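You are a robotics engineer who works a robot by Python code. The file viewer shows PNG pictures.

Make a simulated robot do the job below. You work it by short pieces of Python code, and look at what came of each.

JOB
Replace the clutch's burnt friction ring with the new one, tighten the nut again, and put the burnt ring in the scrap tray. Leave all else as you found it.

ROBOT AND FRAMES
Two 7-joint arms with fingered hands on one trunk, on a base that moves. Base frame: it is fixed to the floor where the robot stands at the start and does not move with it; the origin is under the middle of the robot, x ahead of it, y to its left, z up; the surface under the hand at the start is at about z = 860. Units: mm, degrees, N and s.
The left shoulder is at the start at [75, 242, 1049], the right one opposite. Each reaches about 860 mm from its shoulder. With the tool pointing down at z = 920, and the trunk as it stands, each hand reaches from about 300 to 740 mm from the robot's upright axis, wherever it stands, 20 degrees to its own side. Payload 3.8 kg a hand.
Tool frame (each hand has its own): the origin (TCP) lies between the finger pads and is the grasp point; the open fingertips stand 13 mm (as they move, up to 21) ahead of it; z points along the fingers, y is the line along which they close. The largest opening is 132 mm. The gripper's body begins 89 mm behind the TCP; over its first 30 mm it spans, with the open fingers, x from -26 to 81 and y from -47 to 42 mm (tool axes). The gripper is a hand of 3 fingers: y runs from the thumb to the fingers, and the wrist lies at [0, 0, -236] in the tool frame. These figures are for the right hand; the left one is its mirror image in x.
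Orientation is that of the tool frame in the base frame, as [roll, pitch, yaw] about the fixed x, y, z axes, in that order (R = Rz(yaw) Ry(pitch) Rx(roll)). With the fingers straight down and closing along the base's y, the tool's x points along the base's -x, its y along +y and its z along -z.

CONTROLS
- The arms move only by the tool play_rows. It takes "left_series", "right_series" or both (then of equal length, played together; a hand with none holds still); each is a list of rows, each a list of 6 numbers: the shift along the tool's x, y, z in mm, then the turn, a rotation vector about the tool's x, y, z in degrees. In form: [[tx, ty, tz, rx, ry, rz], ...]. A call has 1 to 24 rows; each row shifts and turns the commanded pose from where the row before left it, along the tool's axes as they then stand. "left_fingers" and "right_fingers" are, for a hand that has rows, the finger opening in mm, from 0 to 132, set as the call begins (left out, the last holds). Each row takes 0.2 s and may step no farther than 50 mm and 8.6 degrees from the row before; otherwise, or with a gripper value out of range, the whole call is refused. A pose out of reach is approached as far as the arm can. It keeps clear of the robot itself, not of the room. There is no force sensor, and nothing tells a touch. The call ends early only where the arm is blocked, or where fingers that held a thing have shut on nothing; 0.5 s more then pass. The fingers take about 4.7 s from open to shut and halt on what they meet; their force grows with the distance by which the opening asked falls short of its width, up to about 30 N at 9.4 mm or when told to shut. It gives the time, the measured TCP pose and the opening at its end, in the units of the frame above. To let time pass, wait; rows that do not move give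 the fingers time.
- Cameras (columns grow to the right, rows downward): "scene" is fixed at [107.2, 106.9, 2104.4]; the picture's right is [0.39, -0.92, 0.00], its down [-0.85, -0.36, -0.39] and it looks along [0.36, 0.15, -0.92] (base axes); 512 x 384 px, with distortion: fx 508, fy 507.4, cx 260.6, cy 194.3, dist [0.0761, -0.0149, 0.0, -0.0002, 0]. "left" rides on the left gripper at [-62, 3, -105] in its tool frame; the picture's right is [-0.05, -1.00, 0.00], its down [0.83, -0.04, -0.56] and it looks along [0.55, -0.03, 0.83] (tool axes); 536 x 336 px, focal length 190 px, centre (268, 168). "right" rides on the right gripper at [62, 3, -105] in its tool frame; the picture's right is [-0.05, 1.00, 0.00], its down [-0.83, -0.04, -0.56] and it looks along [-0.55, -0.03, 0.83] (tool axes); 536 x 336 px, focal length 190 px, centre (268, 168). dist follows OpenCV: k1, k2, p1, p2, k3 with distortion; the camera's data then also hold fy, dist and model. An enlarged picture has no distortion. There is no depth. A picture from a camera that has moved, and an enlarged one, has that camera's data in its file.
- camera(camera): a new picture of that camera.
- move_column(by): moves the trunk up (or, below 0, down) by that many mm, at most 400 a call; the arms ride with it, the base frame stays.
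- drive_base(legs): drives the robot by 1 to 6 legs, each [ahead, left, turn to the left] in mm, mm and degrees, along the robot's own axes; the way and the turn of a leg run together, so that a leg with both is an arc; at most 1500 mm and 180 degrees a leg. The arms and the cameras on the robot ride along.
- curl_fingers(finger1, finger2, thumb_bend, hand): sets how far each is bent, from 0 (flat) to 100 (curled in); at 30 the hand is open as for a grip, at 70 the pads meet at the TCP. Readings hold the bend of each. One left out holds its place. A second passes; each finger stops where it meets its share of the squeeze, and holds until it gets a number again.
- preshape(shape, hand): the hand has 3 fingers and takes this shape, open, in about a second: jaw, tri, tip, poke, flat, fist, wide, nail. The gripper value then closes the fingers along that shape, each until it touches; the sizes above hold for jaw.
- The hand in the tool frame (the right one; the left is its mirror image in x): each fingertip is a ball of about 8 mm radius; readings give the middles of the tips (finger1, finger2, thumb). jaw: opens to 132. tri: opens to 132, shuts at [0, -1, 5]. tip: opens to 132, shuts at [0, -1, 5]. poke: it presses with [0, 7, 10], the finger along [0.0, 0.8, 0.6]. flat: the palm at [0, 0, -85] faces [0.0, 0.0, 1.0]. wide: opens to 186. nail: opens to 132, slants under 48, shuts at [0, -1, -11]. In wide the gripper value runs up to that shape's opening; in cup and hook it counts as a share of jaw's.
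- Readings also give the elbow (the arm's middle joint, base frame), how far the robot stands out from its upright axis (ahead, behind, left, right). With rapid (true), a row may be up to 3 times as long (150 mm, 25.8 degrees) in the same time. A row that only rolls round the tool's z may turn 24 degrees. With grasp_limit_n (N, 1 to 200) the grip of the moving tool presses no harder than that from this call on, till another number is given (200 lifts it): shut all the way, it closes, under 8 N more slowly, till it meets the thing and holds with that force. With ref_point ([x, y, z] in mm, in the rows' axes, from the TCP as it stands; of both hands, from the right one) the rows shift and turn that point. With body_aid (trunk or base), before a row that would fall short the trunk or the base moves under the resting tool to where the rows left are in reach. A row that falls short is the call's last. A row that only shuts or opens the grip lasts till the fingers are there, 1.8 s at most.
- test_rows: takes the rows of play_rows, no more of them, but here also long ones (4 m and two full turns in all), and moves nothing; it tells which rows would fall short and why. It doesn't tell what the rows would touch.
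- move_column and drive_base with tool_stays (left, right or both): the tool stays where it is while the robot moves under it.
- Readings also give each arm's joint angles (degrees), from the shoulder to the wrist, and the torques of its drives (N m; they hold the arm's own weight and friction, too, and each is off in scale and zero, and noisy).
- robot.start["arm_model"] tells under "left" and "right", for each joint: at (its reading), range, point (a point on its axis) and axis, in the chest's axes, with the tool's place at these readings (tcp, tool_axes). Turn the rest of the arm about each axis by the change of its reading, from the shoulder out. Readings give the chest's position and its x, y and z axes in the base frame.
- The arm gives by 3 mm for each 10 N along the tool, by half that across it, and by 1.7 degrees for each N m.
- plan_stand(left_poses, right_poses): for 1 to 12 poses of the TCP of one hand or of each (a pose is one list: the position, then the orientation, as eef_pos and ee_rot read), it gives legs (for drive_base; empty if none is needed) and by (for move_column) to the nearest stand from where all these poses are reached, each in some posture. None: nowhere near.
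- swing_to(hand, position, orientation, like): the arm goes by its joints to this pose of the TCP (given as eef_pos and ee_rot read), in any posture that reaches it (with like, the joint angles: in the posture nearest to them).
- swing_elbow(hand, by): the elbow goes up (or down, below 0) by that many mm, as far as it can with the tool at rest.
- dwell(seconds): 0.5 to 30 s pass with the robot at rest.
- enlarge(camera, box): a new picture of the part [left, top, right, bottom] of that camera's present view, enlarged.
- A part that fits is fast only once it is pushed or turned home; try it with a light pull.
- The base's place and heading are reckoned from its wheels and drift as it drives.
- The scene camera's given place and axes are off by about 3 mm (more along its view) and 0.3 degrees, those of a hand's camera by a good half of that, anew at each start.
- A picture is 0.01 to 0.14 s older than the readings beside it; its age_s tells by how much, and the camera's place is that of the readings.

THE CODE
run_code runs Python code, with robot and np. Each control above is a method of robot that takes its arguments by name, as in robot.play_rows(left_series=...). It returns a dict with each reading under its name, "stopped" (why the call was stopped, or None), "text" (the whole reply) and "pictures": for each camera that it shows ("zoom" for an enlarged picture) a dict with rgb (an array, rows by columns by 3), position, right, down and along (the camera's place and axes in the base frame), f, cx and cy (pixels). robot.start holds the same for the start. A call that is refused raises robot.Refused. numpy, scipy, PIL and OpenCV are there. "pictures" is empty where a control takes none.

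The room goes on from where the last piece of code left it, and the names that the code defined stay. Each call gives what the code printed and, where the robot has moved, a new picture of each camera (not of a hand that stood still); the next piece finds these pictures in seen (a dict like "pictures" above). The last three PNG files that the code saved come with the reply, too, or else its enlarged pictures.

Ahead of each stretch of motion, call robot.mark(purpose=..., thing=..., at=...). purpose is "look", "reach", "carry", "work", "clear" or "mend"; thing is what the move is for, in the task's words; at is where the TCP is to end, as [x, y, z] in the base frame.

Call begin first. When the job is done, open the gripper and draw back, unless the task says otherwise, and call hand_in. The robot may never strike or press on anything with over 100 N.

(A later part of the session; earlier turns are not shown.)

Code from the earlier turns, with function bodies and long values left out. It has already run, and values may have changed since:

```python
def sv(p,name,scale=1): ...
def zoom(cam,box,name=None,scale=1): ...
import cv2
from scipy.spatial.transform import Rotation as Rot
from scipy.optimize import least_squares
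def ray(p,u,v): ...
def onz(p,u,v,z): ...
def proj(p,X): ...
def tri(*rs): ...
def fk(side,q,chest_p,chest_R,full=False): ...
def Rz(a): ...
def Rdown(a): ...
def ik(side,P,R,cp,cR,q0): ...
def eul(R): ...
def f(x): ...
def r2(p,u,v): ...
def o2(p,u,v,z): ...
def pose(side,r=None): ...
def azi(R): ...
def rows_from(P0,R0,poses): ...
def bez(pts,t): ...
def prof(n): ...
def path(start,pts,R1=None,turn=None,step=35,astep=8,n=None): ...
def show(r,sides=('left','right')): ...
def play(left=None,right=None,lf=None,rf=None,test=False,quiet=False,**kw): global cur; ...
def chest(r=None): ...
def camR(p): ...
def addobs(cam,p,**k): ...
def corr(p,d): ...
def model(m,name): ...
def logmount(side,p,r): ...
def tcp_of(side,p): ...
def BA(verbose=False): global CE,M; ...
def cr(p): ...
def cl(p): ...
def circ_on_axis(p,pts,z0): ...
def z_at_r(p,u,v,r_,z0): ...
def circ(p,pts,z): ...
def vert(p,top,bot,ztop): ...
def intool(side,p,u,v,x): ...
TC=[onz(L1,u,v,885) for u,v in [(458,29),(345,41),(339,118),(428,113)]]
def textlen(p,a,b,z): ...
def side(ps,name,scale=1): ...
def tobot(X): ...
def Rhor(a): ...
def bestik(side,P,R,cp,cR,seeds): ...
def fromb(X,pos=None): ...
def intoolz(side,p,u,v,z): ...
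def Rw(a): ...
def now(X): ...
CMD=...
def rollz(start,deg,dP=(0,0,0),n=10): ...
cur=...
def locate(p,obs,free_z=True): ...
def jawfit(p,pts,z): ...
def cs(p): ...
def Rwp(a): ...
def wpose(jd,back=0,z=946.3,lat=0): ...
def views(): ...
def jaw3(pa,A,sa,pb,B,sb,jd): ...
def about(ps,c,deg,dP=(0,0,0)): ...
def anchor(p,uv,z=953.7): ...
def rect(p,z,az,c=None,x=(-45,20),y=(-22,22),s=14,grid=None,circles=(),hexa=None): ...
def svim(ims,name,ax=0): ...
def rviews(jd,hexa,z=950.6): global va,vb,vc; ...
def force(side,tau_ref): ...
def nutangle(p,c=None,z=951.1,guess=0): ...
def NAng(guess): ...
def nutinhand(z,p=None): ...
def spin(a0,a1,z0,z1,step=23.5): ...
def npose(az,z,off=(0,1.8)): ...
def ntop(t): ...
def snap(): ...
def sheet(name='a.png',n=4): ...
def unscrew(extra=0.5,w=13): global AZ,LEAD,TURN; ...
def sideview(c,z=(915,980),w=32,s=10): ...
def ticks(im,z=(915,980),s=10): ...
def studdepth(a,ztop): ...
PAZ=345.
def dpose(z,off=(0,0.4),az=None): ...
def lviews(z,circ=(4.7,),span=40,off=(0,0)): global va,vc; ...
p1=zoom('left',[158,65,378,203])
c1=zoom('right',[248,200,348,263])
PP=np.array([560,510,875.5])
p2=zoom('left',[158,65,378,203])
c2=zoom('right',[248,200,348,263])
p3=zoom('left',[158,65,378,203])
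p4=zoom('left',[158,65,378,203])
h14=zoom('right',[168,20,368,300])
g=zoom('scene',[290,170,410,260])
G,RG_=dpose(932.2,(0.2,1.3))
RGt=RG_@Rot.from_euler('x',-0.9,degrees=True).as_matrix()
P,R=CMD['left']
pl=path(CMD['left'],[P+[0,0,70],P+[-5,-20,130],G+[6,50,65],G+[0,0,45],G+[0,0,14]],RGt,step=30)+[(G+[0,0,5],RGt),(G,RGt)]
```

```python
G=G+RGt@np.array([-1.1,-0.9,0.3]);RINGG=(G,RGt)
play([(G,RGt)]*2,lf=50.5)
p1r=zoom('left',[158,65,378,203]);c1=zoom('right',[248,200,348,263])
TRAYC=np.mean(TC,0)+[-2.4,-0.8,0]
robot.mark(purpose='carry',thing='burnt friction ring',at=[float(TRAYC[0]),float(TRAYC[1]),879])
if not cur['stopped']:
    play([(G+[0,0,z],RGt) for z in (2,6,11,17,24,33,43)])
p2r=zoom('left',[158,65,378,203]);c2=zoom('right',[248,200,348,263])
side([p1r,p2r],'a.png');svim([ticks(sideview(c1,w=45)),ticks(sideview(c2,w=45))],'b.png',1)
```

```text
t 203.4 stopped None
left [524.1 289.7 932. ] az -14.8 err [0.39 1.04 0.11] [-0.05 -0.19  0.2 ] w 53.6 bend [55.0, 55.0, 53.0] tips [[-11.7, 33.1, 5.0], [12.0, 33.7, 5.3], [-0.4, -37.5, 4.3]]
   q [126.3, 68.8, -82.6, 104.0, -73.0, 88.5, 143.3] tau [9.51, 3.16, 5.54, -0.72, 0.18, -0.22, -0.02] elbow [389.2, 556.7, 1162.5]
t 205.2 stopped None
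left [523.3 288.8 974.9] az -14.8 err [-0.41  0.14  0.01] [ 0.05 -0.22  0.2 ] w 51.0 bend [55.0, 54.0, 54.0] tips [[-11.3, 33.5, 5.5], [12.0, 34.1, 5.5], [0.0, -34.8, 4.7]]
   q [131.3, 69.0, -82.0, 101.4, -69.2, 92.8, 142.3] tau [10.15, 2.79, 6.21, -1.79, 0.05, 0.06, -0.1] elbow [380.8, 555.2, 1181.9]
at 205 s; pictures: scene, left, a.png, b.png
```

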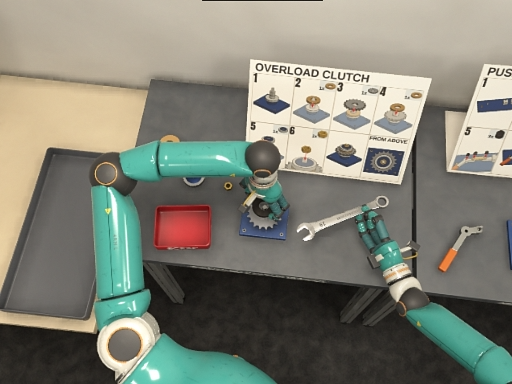

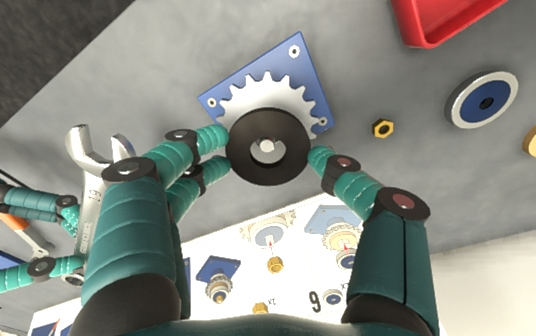

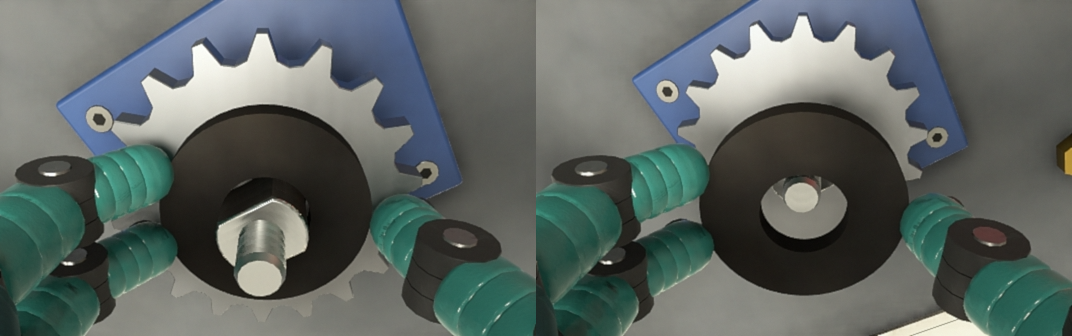

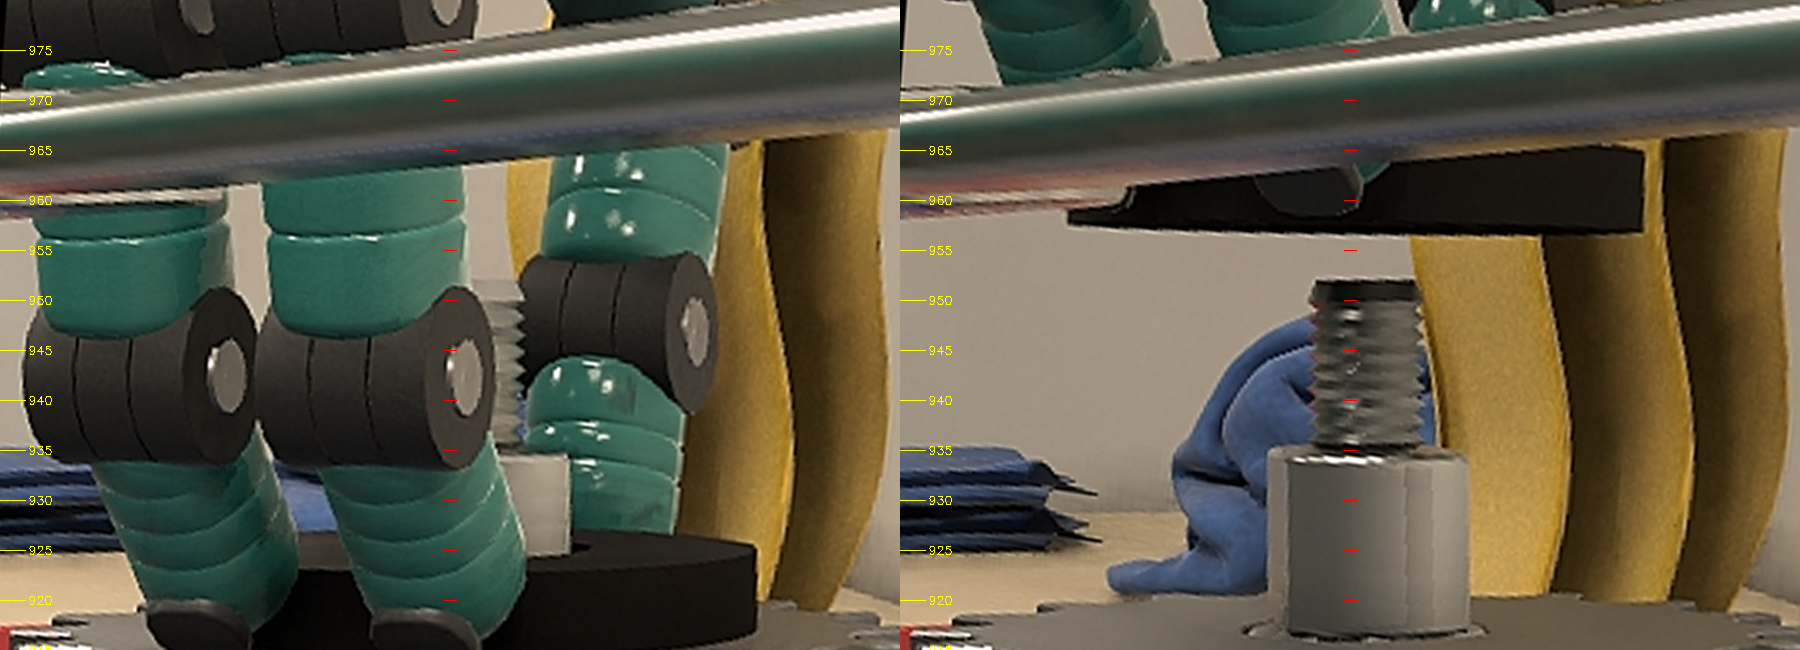

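```python
P,R=CMD['left'];T=np.array([TRAYC[0],TRAYC[1],881.5])
pl=path(CMD['left'],[P+[-25,50,8],T+[10,-20,95],T+[0,0,55],T+[0,0,8]],Rz(15)@R,step=24);pl+=[(T+[0,0,3],pl[-1][1]),(T,pl[-1][1])]
t=play(pl,test=True)
if 'fall short' not in t['text']:
    play(pl)
    a1=zoom('left',[118,30,418,230])
    if not cur['stopped']:
        robot.mark(purpose='clear',thing='burnt friction ring',at=(T+[0,0,45]).tolist())
        play([CMD['left']],lf=62,quiet=True)
    a2=zoom('left',[118,30,418,230]);side([a1,a2],'a.png')
```

```text
every row is in reach
left fingertips at the last pose, as now bent (base frame): [[405.0, 429.0, 876.0], [429.0, 429.0, 875.0], [417.0, 498.0, 876.0]]
t 208.3 stopped None
left [416.  461.2 880. ] az 0.3 err [-1.12 -2.07 -1.5 ] [-0.   0.1  0.3] w 51.7 bend [55.0, 55.0, 54.0] tips [[-12.2, 32.9, 4.3], [12.2, 33.5, 4.8], [0.0, -34.8, 4.7]]
   q [116.4, 106.8, -84.4, 132.1, -76.3, 81.1, 145.9] tau [4.72, 2.91, 5.34, -1.32, 0.03, 0.04, -0.07] elbow [226.1, 694.4, 1151.7]
at 209 s; pictures: scene, left, a.png
```

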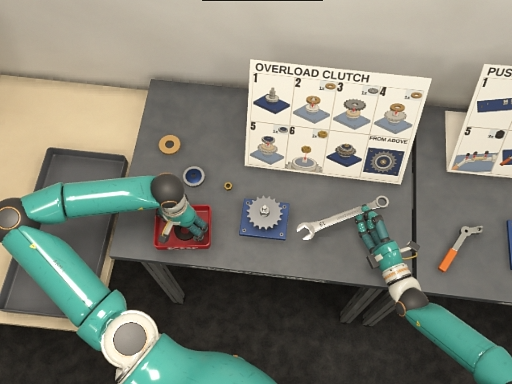

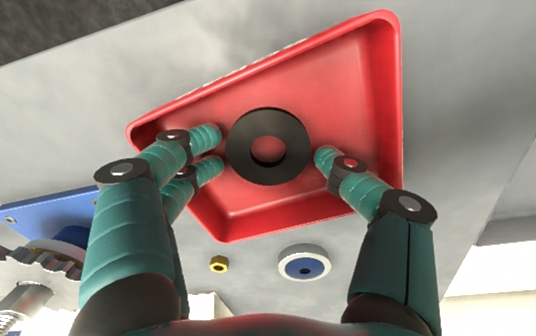

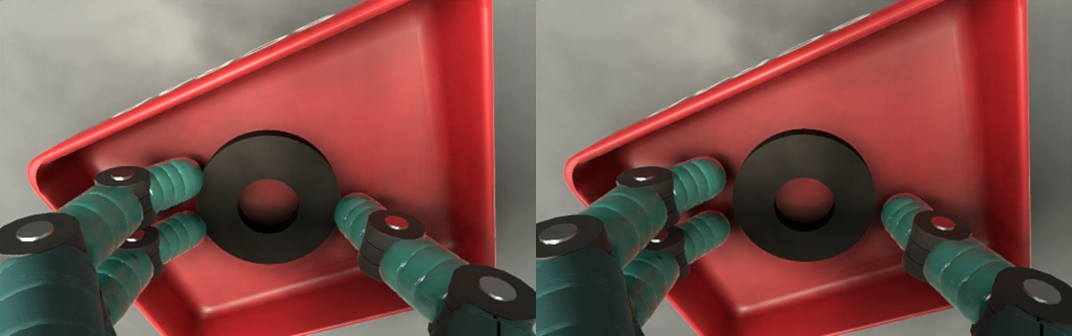

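```python
NR=np.array([622.6,614,874.])
robot.mark(purpose='reach',thing='new friction ring',at=NR.tolist())
P,R=CMD['left']
pl=[(P+[0,0,z],R) for z in (7,20)]
pl+=path(pl[-1],[P+[10,5,70],NR+[-50,-35,75],NR+[0,0,50],NR+[0,0,18]],RGt,step=33)
t=play(pl,test=True)
if 'fall short' not in t['text']:
    play(pl,lf=67)
    va=zoom('left',[158,65,378,203],'a.png',2)
def fitcircle(p,z,r0,c,sign=0,band=3.0,angles=None,chan=None):
    """edge fit of a horizontal circle near centre c, radius r0; returns centre, radius, inlier share"""
    img=p['rgb'].astype(np.float32)
    A=np.radians(np.arange(0,360,4) if angles is None else angles);rr=np.arange(-band,band+.01,.1)+r0
    Pw=np.stack([c[0]+np.outer(np.cos(A),rr),c[1]+np.outer(np.sin(A),rr),np.full((len(A),len(rr)),z)],-1)
    uv=(proj(p,Pw.reshape(-1,3))-.5).astype(np.float32).reshape(len(A),len(rr),2)
    S=cv2.remap(img,uv[...,0],uv[...,1],cv2.INTER_CUBIC)@np.array(chan,np.float32)
    Gd=cv2.GaussianBlur(np.gradient(S,axis=1),(7,1),1.2)
    k=Gd.argmax(1);Q=Pw[np.arange(len(A)),k,:2]
    s=least_squares(lambda x:np.linalg.norm(Q-x[:2],axis=1)-x[2],[c[0],c[1],r0],loss='soft_l1',f_scale=.3)
    s=least_squares(lambda x:np.linalg.norm(Q-x[:2],axis=1)-x[2],s.x,loss='cauchy',f_scale=.15)
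    return s.x[:2],s.x[2],np.mean(np.abs(s.fun)<.3)
P,R=tcp_of('left',va)
svim([rect(cl(va),869.6,azi(R),c=P,x=(-40,40),y=(-40,40),s=10,circles=(29,12.4),grid=[0])],'b.png');print(P-CMD['left'][0])
```

```text
every row is in reach
left fingertips at the last pose, as now bent (base frame): [[601.0, 580.0, 886.0], [624.0, 573.0, 886.0], [633.0, 652.0, 886.0]]
t 212.3 stopped None
left [622.5 612.8 887.8] az -15.1 err [-0.1 -1.2 -4.2] [-0.1   0.03 -0.1 ] w 66.4 bend [50.0, 50.0, 50.0] tips [[-11.7, 41.1, 4.4], [11.8, 40.7, 4.5], [-0.3, -42.3, 3.6]]
   q [114.3, 86.8, -88.4, 67.1, -74.3, 87.4, 85.5] tau [8.81, 6.8, 5.4, -1.1, -0.04, -0.01, 0.0] elbow [325.1, 644.2, 1130.4]
[ 0.79 -1.54 -4.16]
at 212 s; pictures: scene, left, a.png, b.png
```

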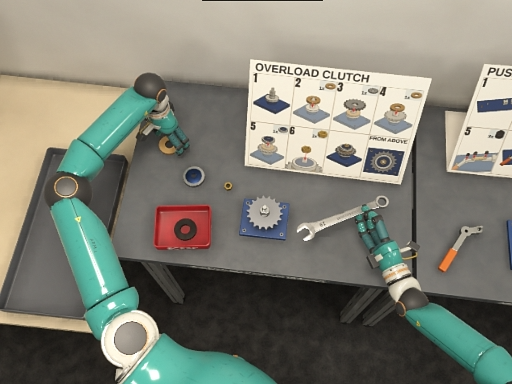

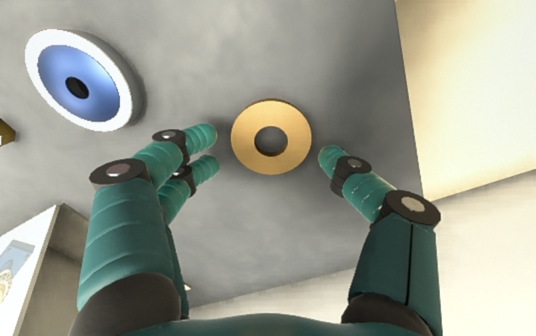

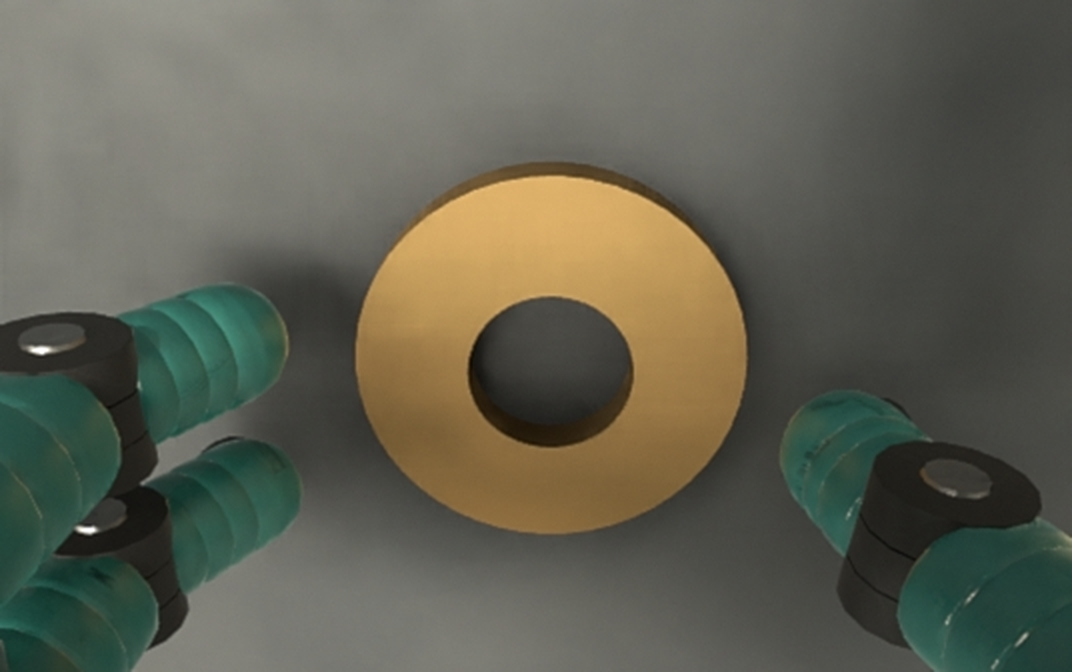

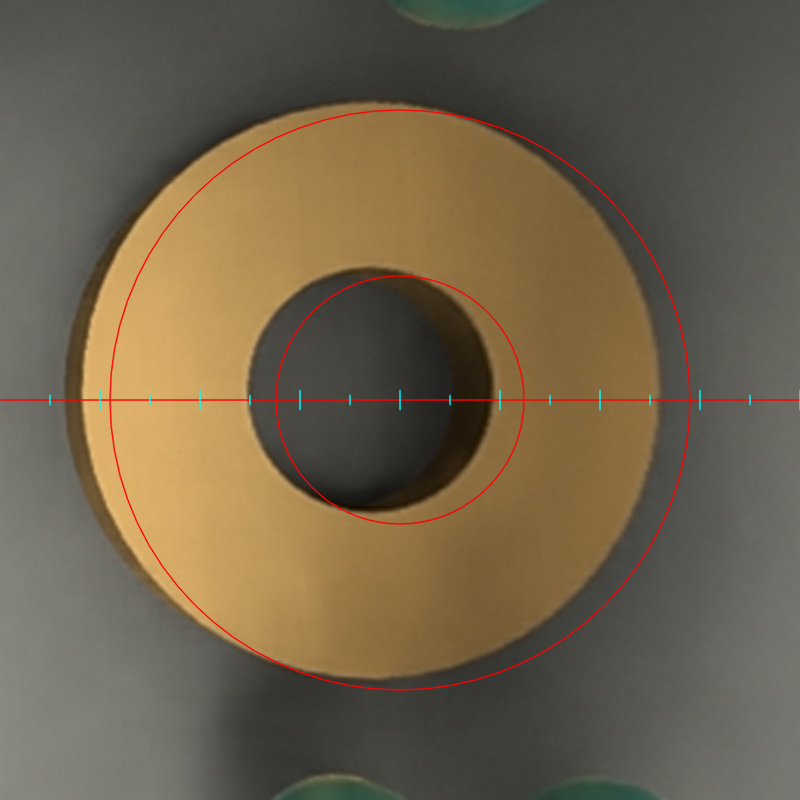

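```python
P,R=CMD['left'];G=P+Rdown(PAZ)@np.array([-2.7,-1.2,14.5])
play(path(CMD['left'],[G+[0,0,7],G],n=3),lf=63)
play([CMD['left']],lf=50)
a1=zoom('left',[158,65,378,203])
robot.mark(purpose='carry',thing='new friction ring',at=RINGG[0].tolist())
play([(G+[0,0,z],R) for z in (2,6,12,20)])
a2=zoom('left',[158,65,378,203]);side([a1,a2],'a.png')
```

```text
t 213.3 stopped None
left [619.7 614.2 875.7] az -15.1 err [-0.6  -1.66 -1.8 ] [-0.1   0.03 -0.1 ] w 62.3 bend [51.0, 51.0, 51.0] tips [[-11.3, 39.1, 4.6], [12.1, 39.1, 5.2], [0.0, -39.5, 4.1]]
   q [112.7, 87.2, -88.6, 68.2, -74.3, 85.6, 85.6] tau [8.65, 7.32, 5.71, -1.19, 0.01, -0.01, -0.01] elbow [323.3, 643.8, 1127.6]
t 214.4 stopped None
left [619.2 615.7 875.2] az -15.0 err [-1.1  -0.16 -2.3 ] [-0.12 -0.07 -0.  ] w 48.9 bend [56.0, 55.0, 55.0] tips [[-12.7, 31.7, 4.6], [12.4, 32.7, 4.9], [-0.2, -33.1, 4.6]]
   q [112.8, 87.3, -88.5, 68.2, -74.3, 85.6, 85.6] tau [8.32, 6.37, 4.95, -1.03, 0.01, 0.09, -0.06] elbow [323.3, 643.8, 1127.6]
t 215.6 stopped None
left [619.7 616.3 895.8] az -15.0 err [-0.6   0.44 -1.7 ] [-0.12 -0.07 -0.  ] w 50.2 bend [55.0, 55.0, 54.0] tips [[-11.9, 32.5, 5.2], [12.4, 32.7, 4.9], [-0.3, -34.1, 3.7]]
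   q [114.6, 87.4, -87.7, 67.2, -74.7, 88.4, 85.3] tau [8.74, 5.3, 5.67, -1.36, -0.01, 0.06, -0.12] elbow [324.7, 642.7, 1132.0]
at 216 s; pictures: scene, left, a.png
```

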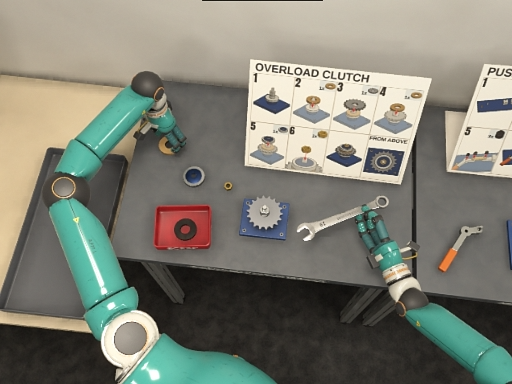

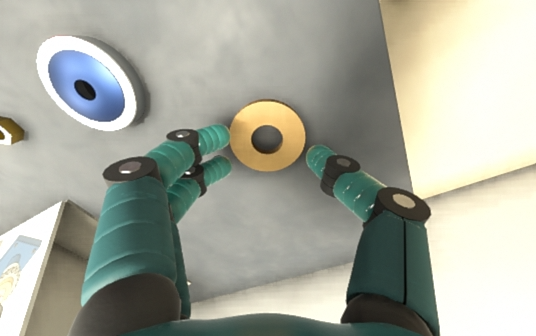

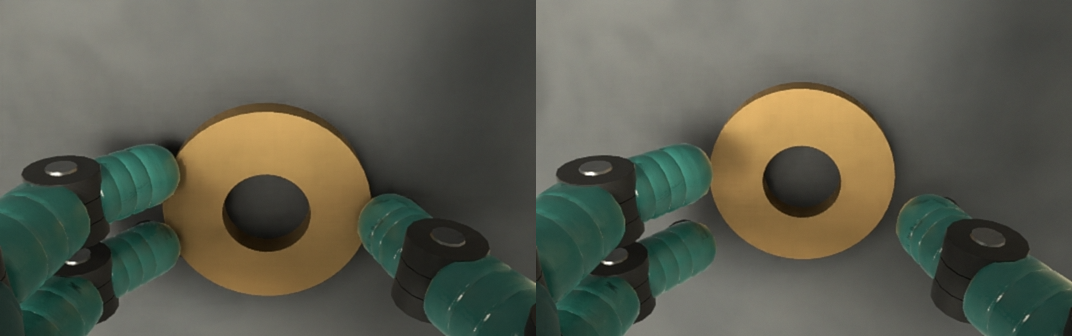

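```python
robot.mark(purpose='mend',thing='new friction ring',at=(G+[0,0,-3.5]).tolist())
G=G+[0,0,-3.3]
play(path(CMD['left'],[G],n=5),lf=61)
a0=zoom('left',[158,65,378,203]);print(tcp_of('left',a0)[0])
play([CMD['left']],lf=47)
a1=zoom('left',[158,65,378,203])
robot.mark(purpose='carry',thing='new friction ring',at=RINGG[0].tolist())
play([(G+[0,0,z],R) for z in (2,5,9,14)])
a2=zoom('left',[158,65,378,203]);side([a0,a1,a2],'a.png')
```

```text
t 216.8 stopped None
left [620.6 616.4 874.1] az -15.0 err [ 0.3   0.54 -0.1 ] [-0.03 -0.1  -0.  ] w 61.2 bend [52.0, 52.0, 51.0] tips [[-12.4, 38.5, 5.1], [11.6, 38.2, 5.2], [-0.1, -40.5, 4.5]]
   q [112.1, 87.1, -87.9, 68.0, -74.6, 85.5, 85.5] tau [7.38, 6.16, 5.06, -0.64, 0.08, -0.11, -0.05] elbow [322.7, 645.7, 1126.1]
[621.03 615.13 874.07]
t 218.1 stopped None
left [620.8 616.5 874.5] az -15.0 err [0.5  0.64 0.3 ] [ 0.19 -0.05 -0.  ] w 50.3 bend [56.0, 56.0, 54.0] tips [[-12.8, 31.7, 4.4], [11.8, 31.6, 5.0], [0.1, -34.5, 3.8]]
   q [112.1, 87.1, -87.9, 68.0, -74.6, 85.5, 85.6] tau [7.35, 5.83, 4.41, -0.85, 0.21, 0.0, -0.09] elbow [322.7, 645.7, 1126.1]
t 219.4 stopped None
left [620.5 615.6 886.8] az -15.0 err [ 0.2  -0.26 -1.4 ] [-0.  0. -0.] w 43.4 bend [58.0, 58.0, 57.0] tips [[-11.9, 28.5, 5.4], [11.6, 28.7, 5.0], [0.6, -30.6, 3.7]]
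   q [113.3, 87.3, -87.3, 67.8, -74.8, 87.4, 85.6] tau [8.64, 5.71, 5.53, -1.33, 0.06, -0.02, -0.06] elbow [322.9, 644.2, 1128.2]
at 219 s; pictures: scene, left, a.png
```

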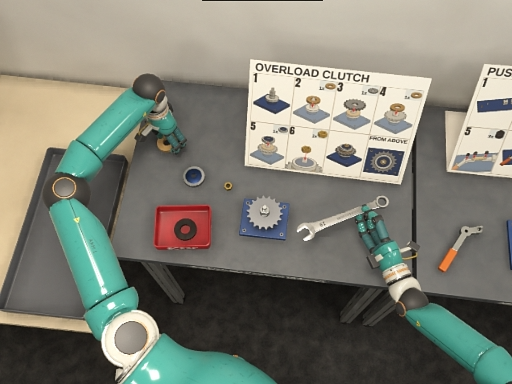

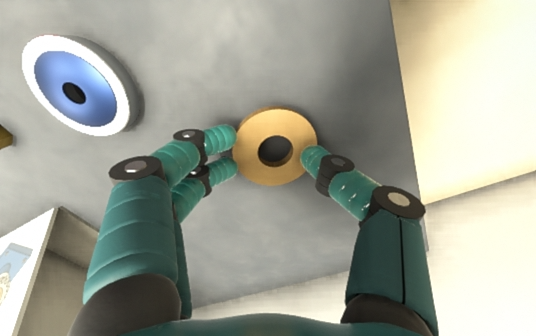

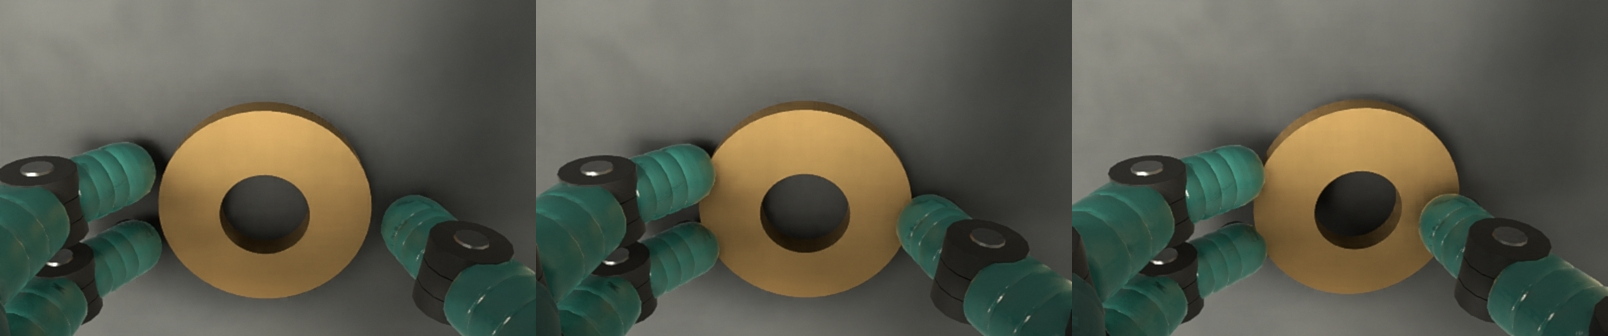

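```python
robot.mark(purpose='mend',thing='new friction ring',at=G.tolist())
play([(G+[0,0,12],R),(G+[0,0,11],R)],lf=64)
va=zoom('left',[158,65,378,203],'a.png',2)
P_,R_=tcp_of('left',va)
def ringpos(p,z):
    P_,R_=tcp_of('left',p);c=P_[:2]
    for band in (7,2.5): c,r_,q=fitcircle(cl(p),z,29,c,band=band,chan=[-1,0,1])
    return Rdown(azi(R_)).T@np.r_[c-P_[:2],z-P_[2]],round(r_,2),q
print(ringpos(va,869.3),ringpos(a0,869.3),ringpos(a1,869.3))
svim([rect(cl(va),869.3,azi(R_),c=P_,x=(-40,40),y=(-40,40),s=10,circles=(29,12.4),grid=[0])],'b.png')
```

```text
t 220.3 stopped None
left [619.7 616.3 883.3] az -15.0 err [-0.6   0.44 -1.9 ] [-0.  0. -0.] w 61.7 bend [51.0, 52.0, 51.0] tips [[-12.0, 38.6, 5.3], [12.7, 38.5, 4.4], [0.4, -39.9, 3.8]]
   q [112.9, 87.3, -87.4, 67.8, -74.7, 86.9, 85.6] tau [8.61, 6.34, 5.65, -1.3, 0.04, 0.03, -0.1] elbow [323.9, 647.4, 1128.8]
(array([-2.32, -3.71, 14.12]), np.float64(28.98), np.float64(0.9777777777777777)) (array([-0.68,  1.66,  4.77]), np.float64(29.06), np.float64(1.0)) (array([-0.86,  0.46,  5.13]), np.float64(29.04), np.float64(0.8111111111111111))
at 220 s; pictures: scene, left, a.png, b.png
```

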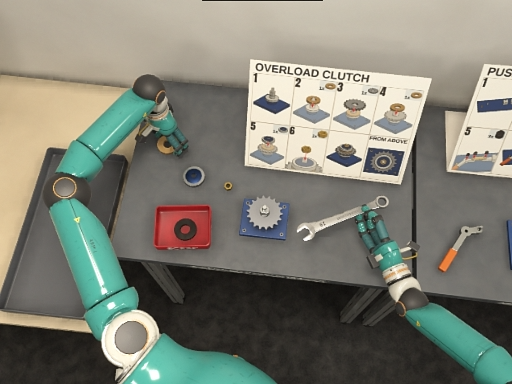

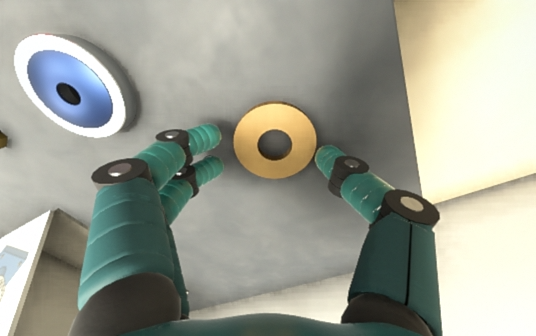

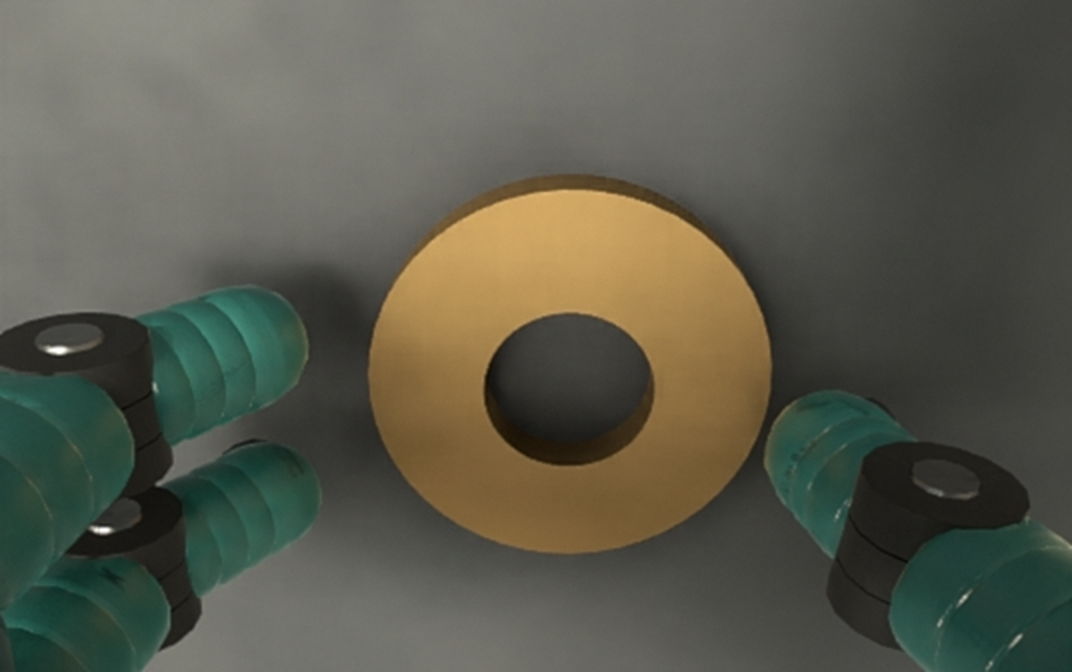

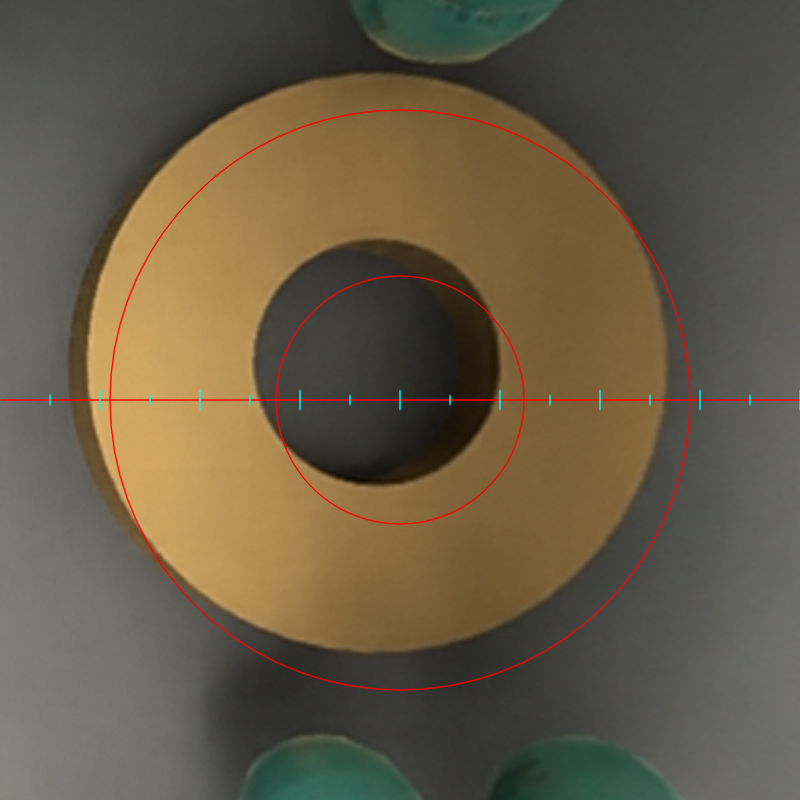

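```python
G=G+Rdown(PAZ)@np.array([-2.2,-3.8,0])
play([(G+[0,0,8],R),(G+[0,0,3],R),(G,R)],quiet=True)
a0=zoom('left',[158,65,378,203]);print(tcp_of('left',a0)[0],ringpos(a0,869.3))
play([CMD['left']],lf=0,grasp_limit_n=4)
a1=zoom('left',[158,65,378,203]);print(ringpos(a1,869.3))
if not cur['stopped']:
    play([(G+[0,0,z],R) for z in (2,4,7,10)])
a2=zoom('left',[158,65,378,203]);side([a0,a1,a2],'a.png');print(ringpos(a2,tcp_of('left',a2)[0][2]-5))
```

```text
[619.89 618.2  873.26] (array([-0.09, -0.08,  3.96]), np.float64(28.91), np.float64(1.0))
t 222.7 stopped None
left [618.8 620.2 874.7] az -15.0 err [-0.36  0.1   0.5 ] [ 0.46 -0.23  0.  ] w 52.3 bend [56.0, 56.0, 53.0] tips [[-11.6, 30.9, 5.1], [12.2, 32.3, 5.2], [0.4, -37.6, 3.4]]
   q [111.7, 87.5, -87.5, 68.1, -74.9, 85.6, 85.3] tau [7.19, 5.67, 4.71, -0.74, 0.3, 0.04, -0.07] elbow [323.6, 645.1, 1127.7]
(array([-0.89, -1.07,  3.44]), np.float64(28.64), np.float64(0.8555555555555555))
t 223.9 stopped None
left [618.9 619.2 881.9] az -15.0 err [-0.26 -0.9  -2.3 ] [-0.  0. -0.] w 51.3 bend [56.0, 55.0, 53.0] tips [[-12.2, 31.7, 5.1], [12.2, 32.3, 5.2], [0.2, -36.0, 4.3]]
   q [113.8, 87.6, -89.5, 67.7, -73.9, 86.0, 84.9] tau [8.96, 5.52, 5.8, -1.54, 0.04, 0.08, -0.13] elbow [323.2, 648.8, 1129.5]
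(array([-0.21, -0.68,  5.  ]), np.float64(28.94), np.float64(0.7666666666666667))
at 224 s; pictures: scene, left, a.png
```

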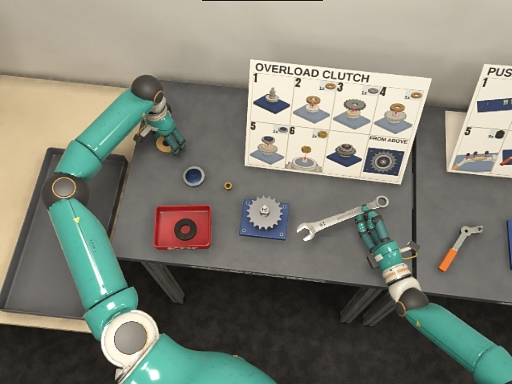

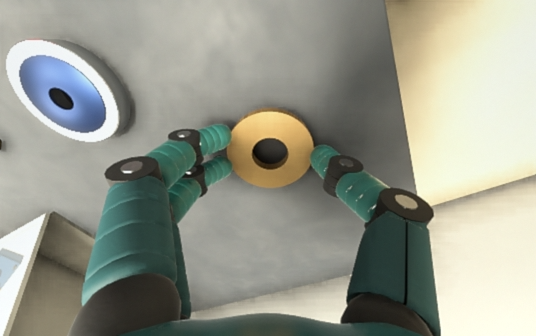

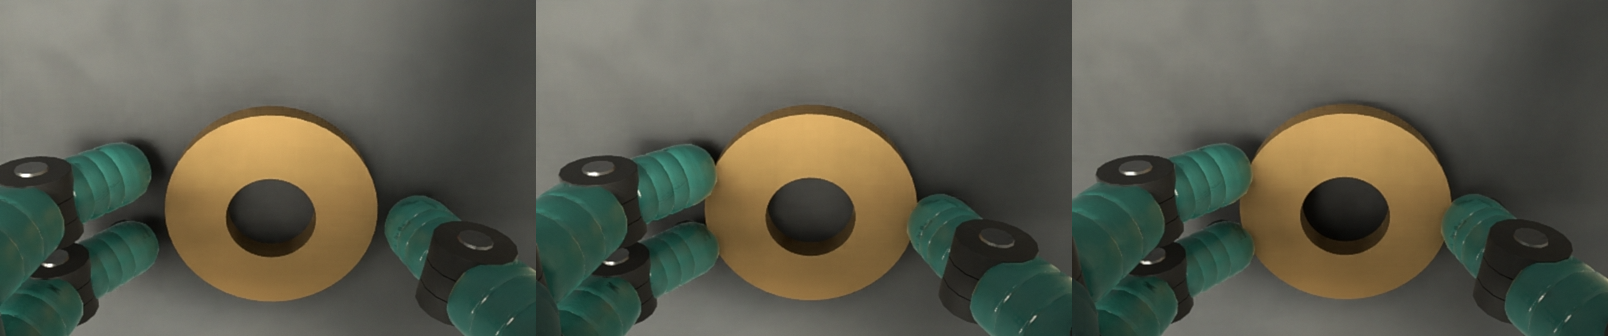

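```python
robot.mark(purpose='carry',thing='new friction ring',at=RINGG[0].tolist())
P,R=CMD['left'];T=RINGG[0]+Rdown(PAZ)@np.array([0.2,1.2,0])
pl=path(CMD['left'],[P+[-5,-10,70],T+[30,130,55],T+[0,30,55],T+[0,0,52],T+[0,0,40]],step=26)
pl+=[(T+[0,0,z],R) for z in (32,25,21)]
play(pl)
va=zoom('left',[188,100,348,200],'a.png',2);vc=zoom('right',[248,200,348,263]);svim([ticks(sideview(vc,w=45))],'c.png')
P_,R_=tcp_of('left',va);print(P_,ringpos(va,P_[2]-5))
svim([rect(cl(va),953.7,azi(R_),c=P_,x=(-20,20),y=(-20,20),s=20,circles=(5,),grid=[0])],'b.png')
```

```text
t 228.2 stopped None
left [524.3 286.8 950.6] az -15.0 err [ 0.7  -0.65 -2.29] [ 0.03  0.1  -0.  ] w 51.2 bend [56.0, 55.0, 53.0] tips [[-12.2, 31.7, 5.1], [12.2, 32.3, 5.2], [0.2, -36.0, 4.3]]
   q [130.2, 68.7, -84.3, 102.6, -70.4, 89.6, 142.4] tau [10.39, 3.63, 6.27, -1.36, 0.0, -0.03, -0.04] elbow [383.6, 551.1, 1177.5]
[525.02 285.94 950.1 ] (array([-0.31, -0.65,  5.  ]), np.float64(28.91), np.float64(0.5777777777777777))
at 228 s; pictures: scene, left, a.png, c.png, b.png
```

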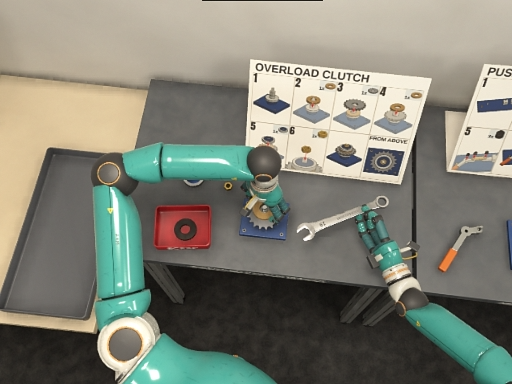

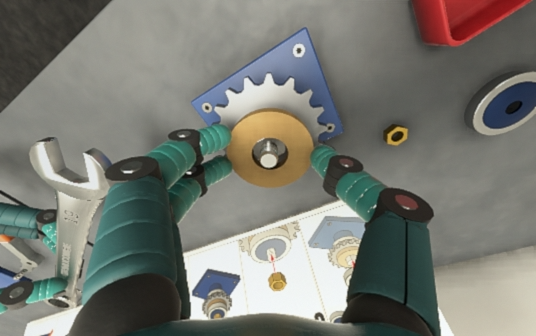

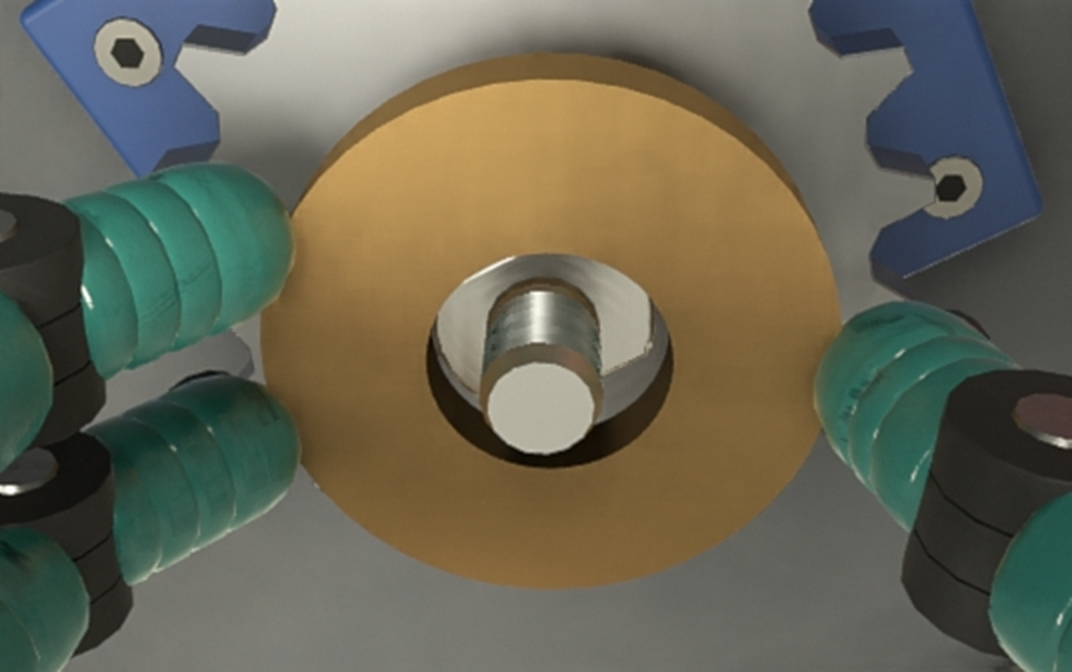

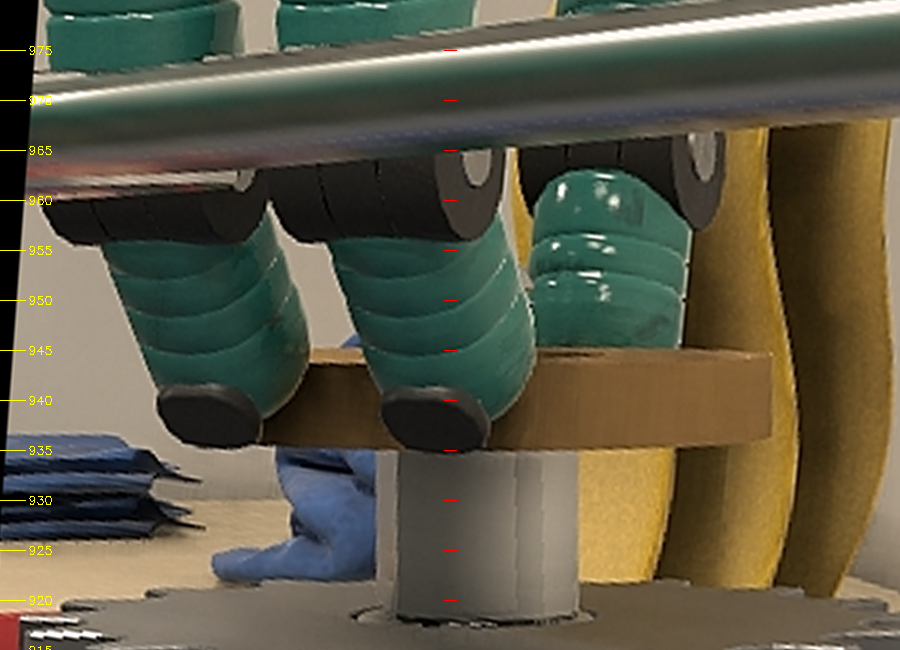

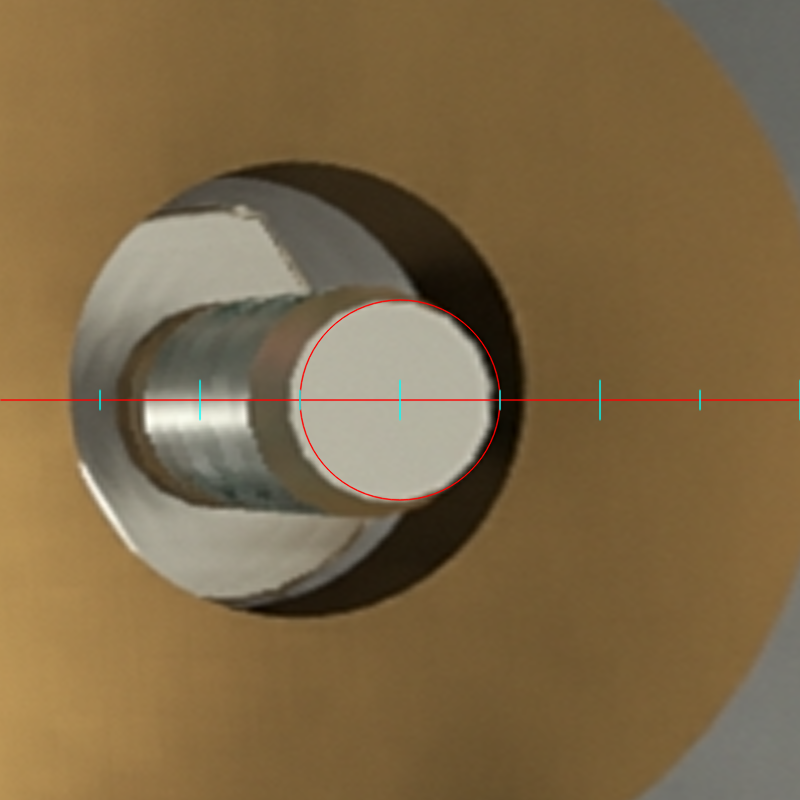

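```python
P,R=CMD['left'];P=P+Rdown(PAZ)@np.array([-0.1,0.8,0])
play([(P,R),(P+[0,0,-1.5],R),(P+[0,0,-5],R)])
a1=zoom('left',[188,100,348,200]);o=ringpos(a1,tcp_of('left',a1)[0][2]-5);print(o)
if abs(o[0][0]+.3)<.7 and o[1]<29.25:
    play([(P+[0,0,-z],R) for z in (9,14,17.5,19.2)])
va=zoom('left',[188,100,348,200]);side([a1,va],'a.png');print(ringpos(va,tcp_of('left',va)[0][2]-5))
vc=zoom('right',[248,200,348,263]);svim([ticks(sideview(vc,z=(900,965),w=45),z=(900,965))],'c.png')
```

```text
t 229.1 stopped None
left [523.8 286.1 944.4] az -15.0 err [ 0.51 -0.6  -3.49] [ 0.03  0.1  -0.  ] w 51.3 bend [56.0, 55.0, 53.0] tips [[-12.2, 31.7, 5.1], [12.2, 32.3, 5.2], [0.2, -36.0, 4.3]]
   q [129.8, 68.5, -84.4, 102.8, -70.8, 89.1, 142.6] tau [10.77, 3.33, 6.27, -1.14, 0.08, -0.07, -0.02] elbow [385.2, 553.8, 1175.3]
(array([-0.67, -0.75,  5.  ]), np.float64(28.86), np.float64(0.5777777777777777))
t 230.2 stopped None
left [524.5 285.6 931.5] az -15.0 err [ 1.21 -1.1  -2.19] [-0.  0. -0.] w 51.2 bend [56.0, 55.0, 53.0] tips [[-12.2, 31.7, 5.1], [12.2, 32.3, 5.2], [0.2, -36.0, 4.3]]
   q [128.4, 68.6, -84.8, 103.7, -72.0, 87.6, 142.9] tau [9.37, 3.58, 5.81, -1.49, -0.02, -0.09, -0.14] elbow [387.8, 553.7, 1172.5]
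(array([-0.23, -0.68,  5.  ]), np.float64(28.91), np.float64(0.8333333333333334))
at 230 s; pictures: scene, left, a.png, c.png
```

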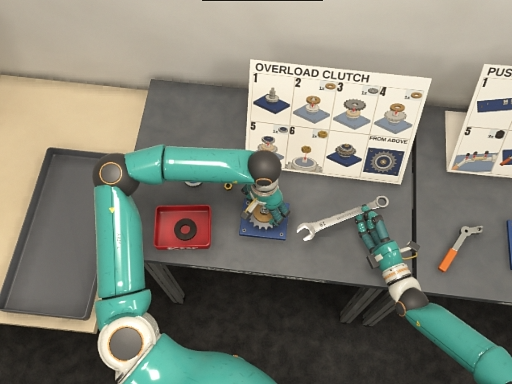

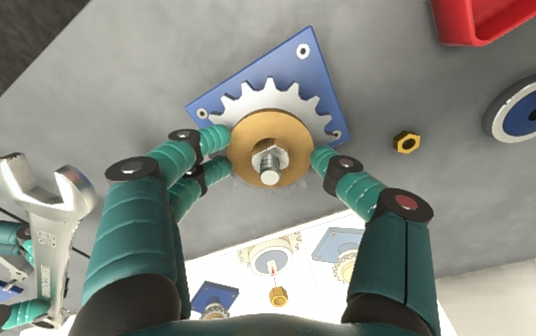

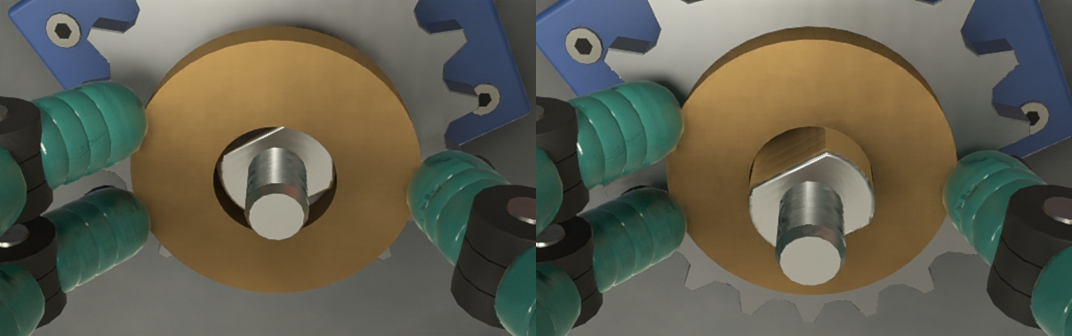

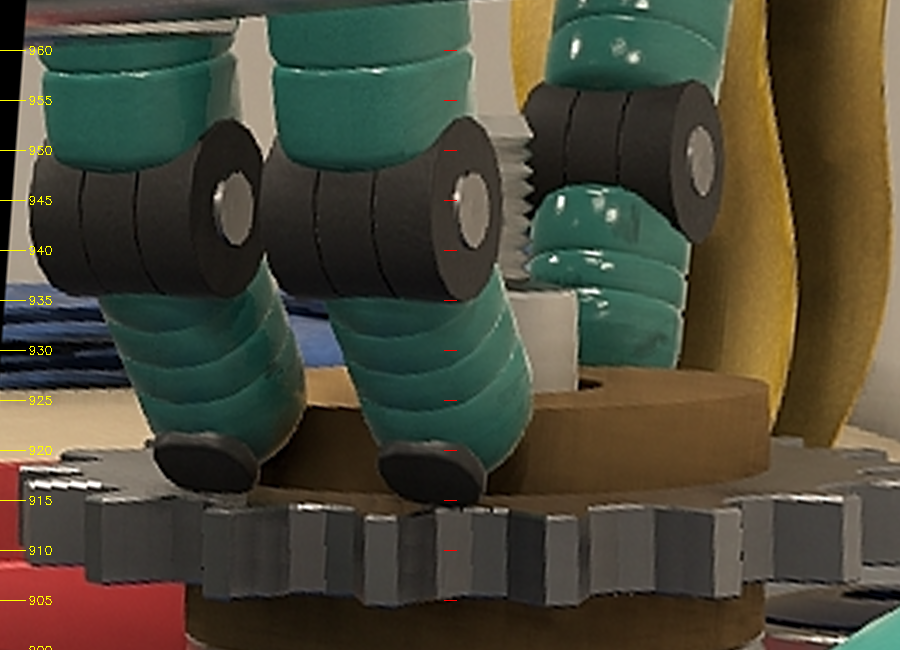

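```python
robot.mark(purpose='clear',thing='new friction ring',at=(CMD['left'][0]+[0,0,45]).tolist())
P,R=CMD['left']
play([(P+[0,0,1],R)],lf=67,grasp_limit_n=200,quiet=True)
robot.mark(purpose='reach',thing='pressure plate',at=PP.tolist())
pl=[(P+[0,0,z],R) for z in (7,20)]
pl+=path(pl[-1],[P+[0,0,60],P+[10,60,70],PP+[-5,-30,110],PP+[0,0,50],PP+[0,0,10]],Rdown(PAZ),step=32)+[(PP+[0,0,0.5],Rdown(PAZ))]
play(pl)
def platepos(p,z):
    P_,R_=tcp_of('left',p);c=P_[:2]
    for band in (4,2): c,r_,q=fitcircle(cl(p),z,22,c,band=band,chan=[1,0,-.3])
    return Rdown(azi(R_)).T@np.r_[c-P_[:2],z-P_[2]],round(r_,2),q
p5=zoom('left',[158,65,378,203]);side([p4,p5],'a.png')
for p in (p1,p2,p3,p4,p5): print(platepos(p,tcp_of('left',p)[0][2]))
s7=zoom('scene',[236,183,296,228],'b.png',2)
```

```text
t 234.2 stopped None
left [559.4 511.4 874. ] az -15.1 err [-0.6  1.4 -1.8] [-0.07  0.12 -0.1 ] w 66.8 bend [50.0, 50.0, 50.0] tips [[-12.5, 40.9, 4.9], [12.0, 40.8, 5.3], [0.3, -43.4, 4.0]]
   q [116.2, 91.8, -88.8, 97.2, -76.8, 82.8, 110.4] tau [7.11, 5.11, 5.75, -0.56, 0.13, -0.01, -0.03] elbow [302.8, 658.7, 1141.2]
(array([-1.15,  1.22,  0.  ]), np.float64(22.14), np.float64(1.0))
(array([-1.46,  1.43,  0.  ]), np.float64(22.07), np.float64(1.0))
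(array([-1.45,  1.45,  0.  ]), np.float64(22.07), np.float64(1.0))
(array([-0.83,  0.19,  0.  ]), np.float64(21.97), np.float64(1.0))
(array([-1.03,  0.96,  0.  ]), np.float64(21.92), np.float64(1.0))
at 234 s; pictures: scene, left, a.png, b.png
```

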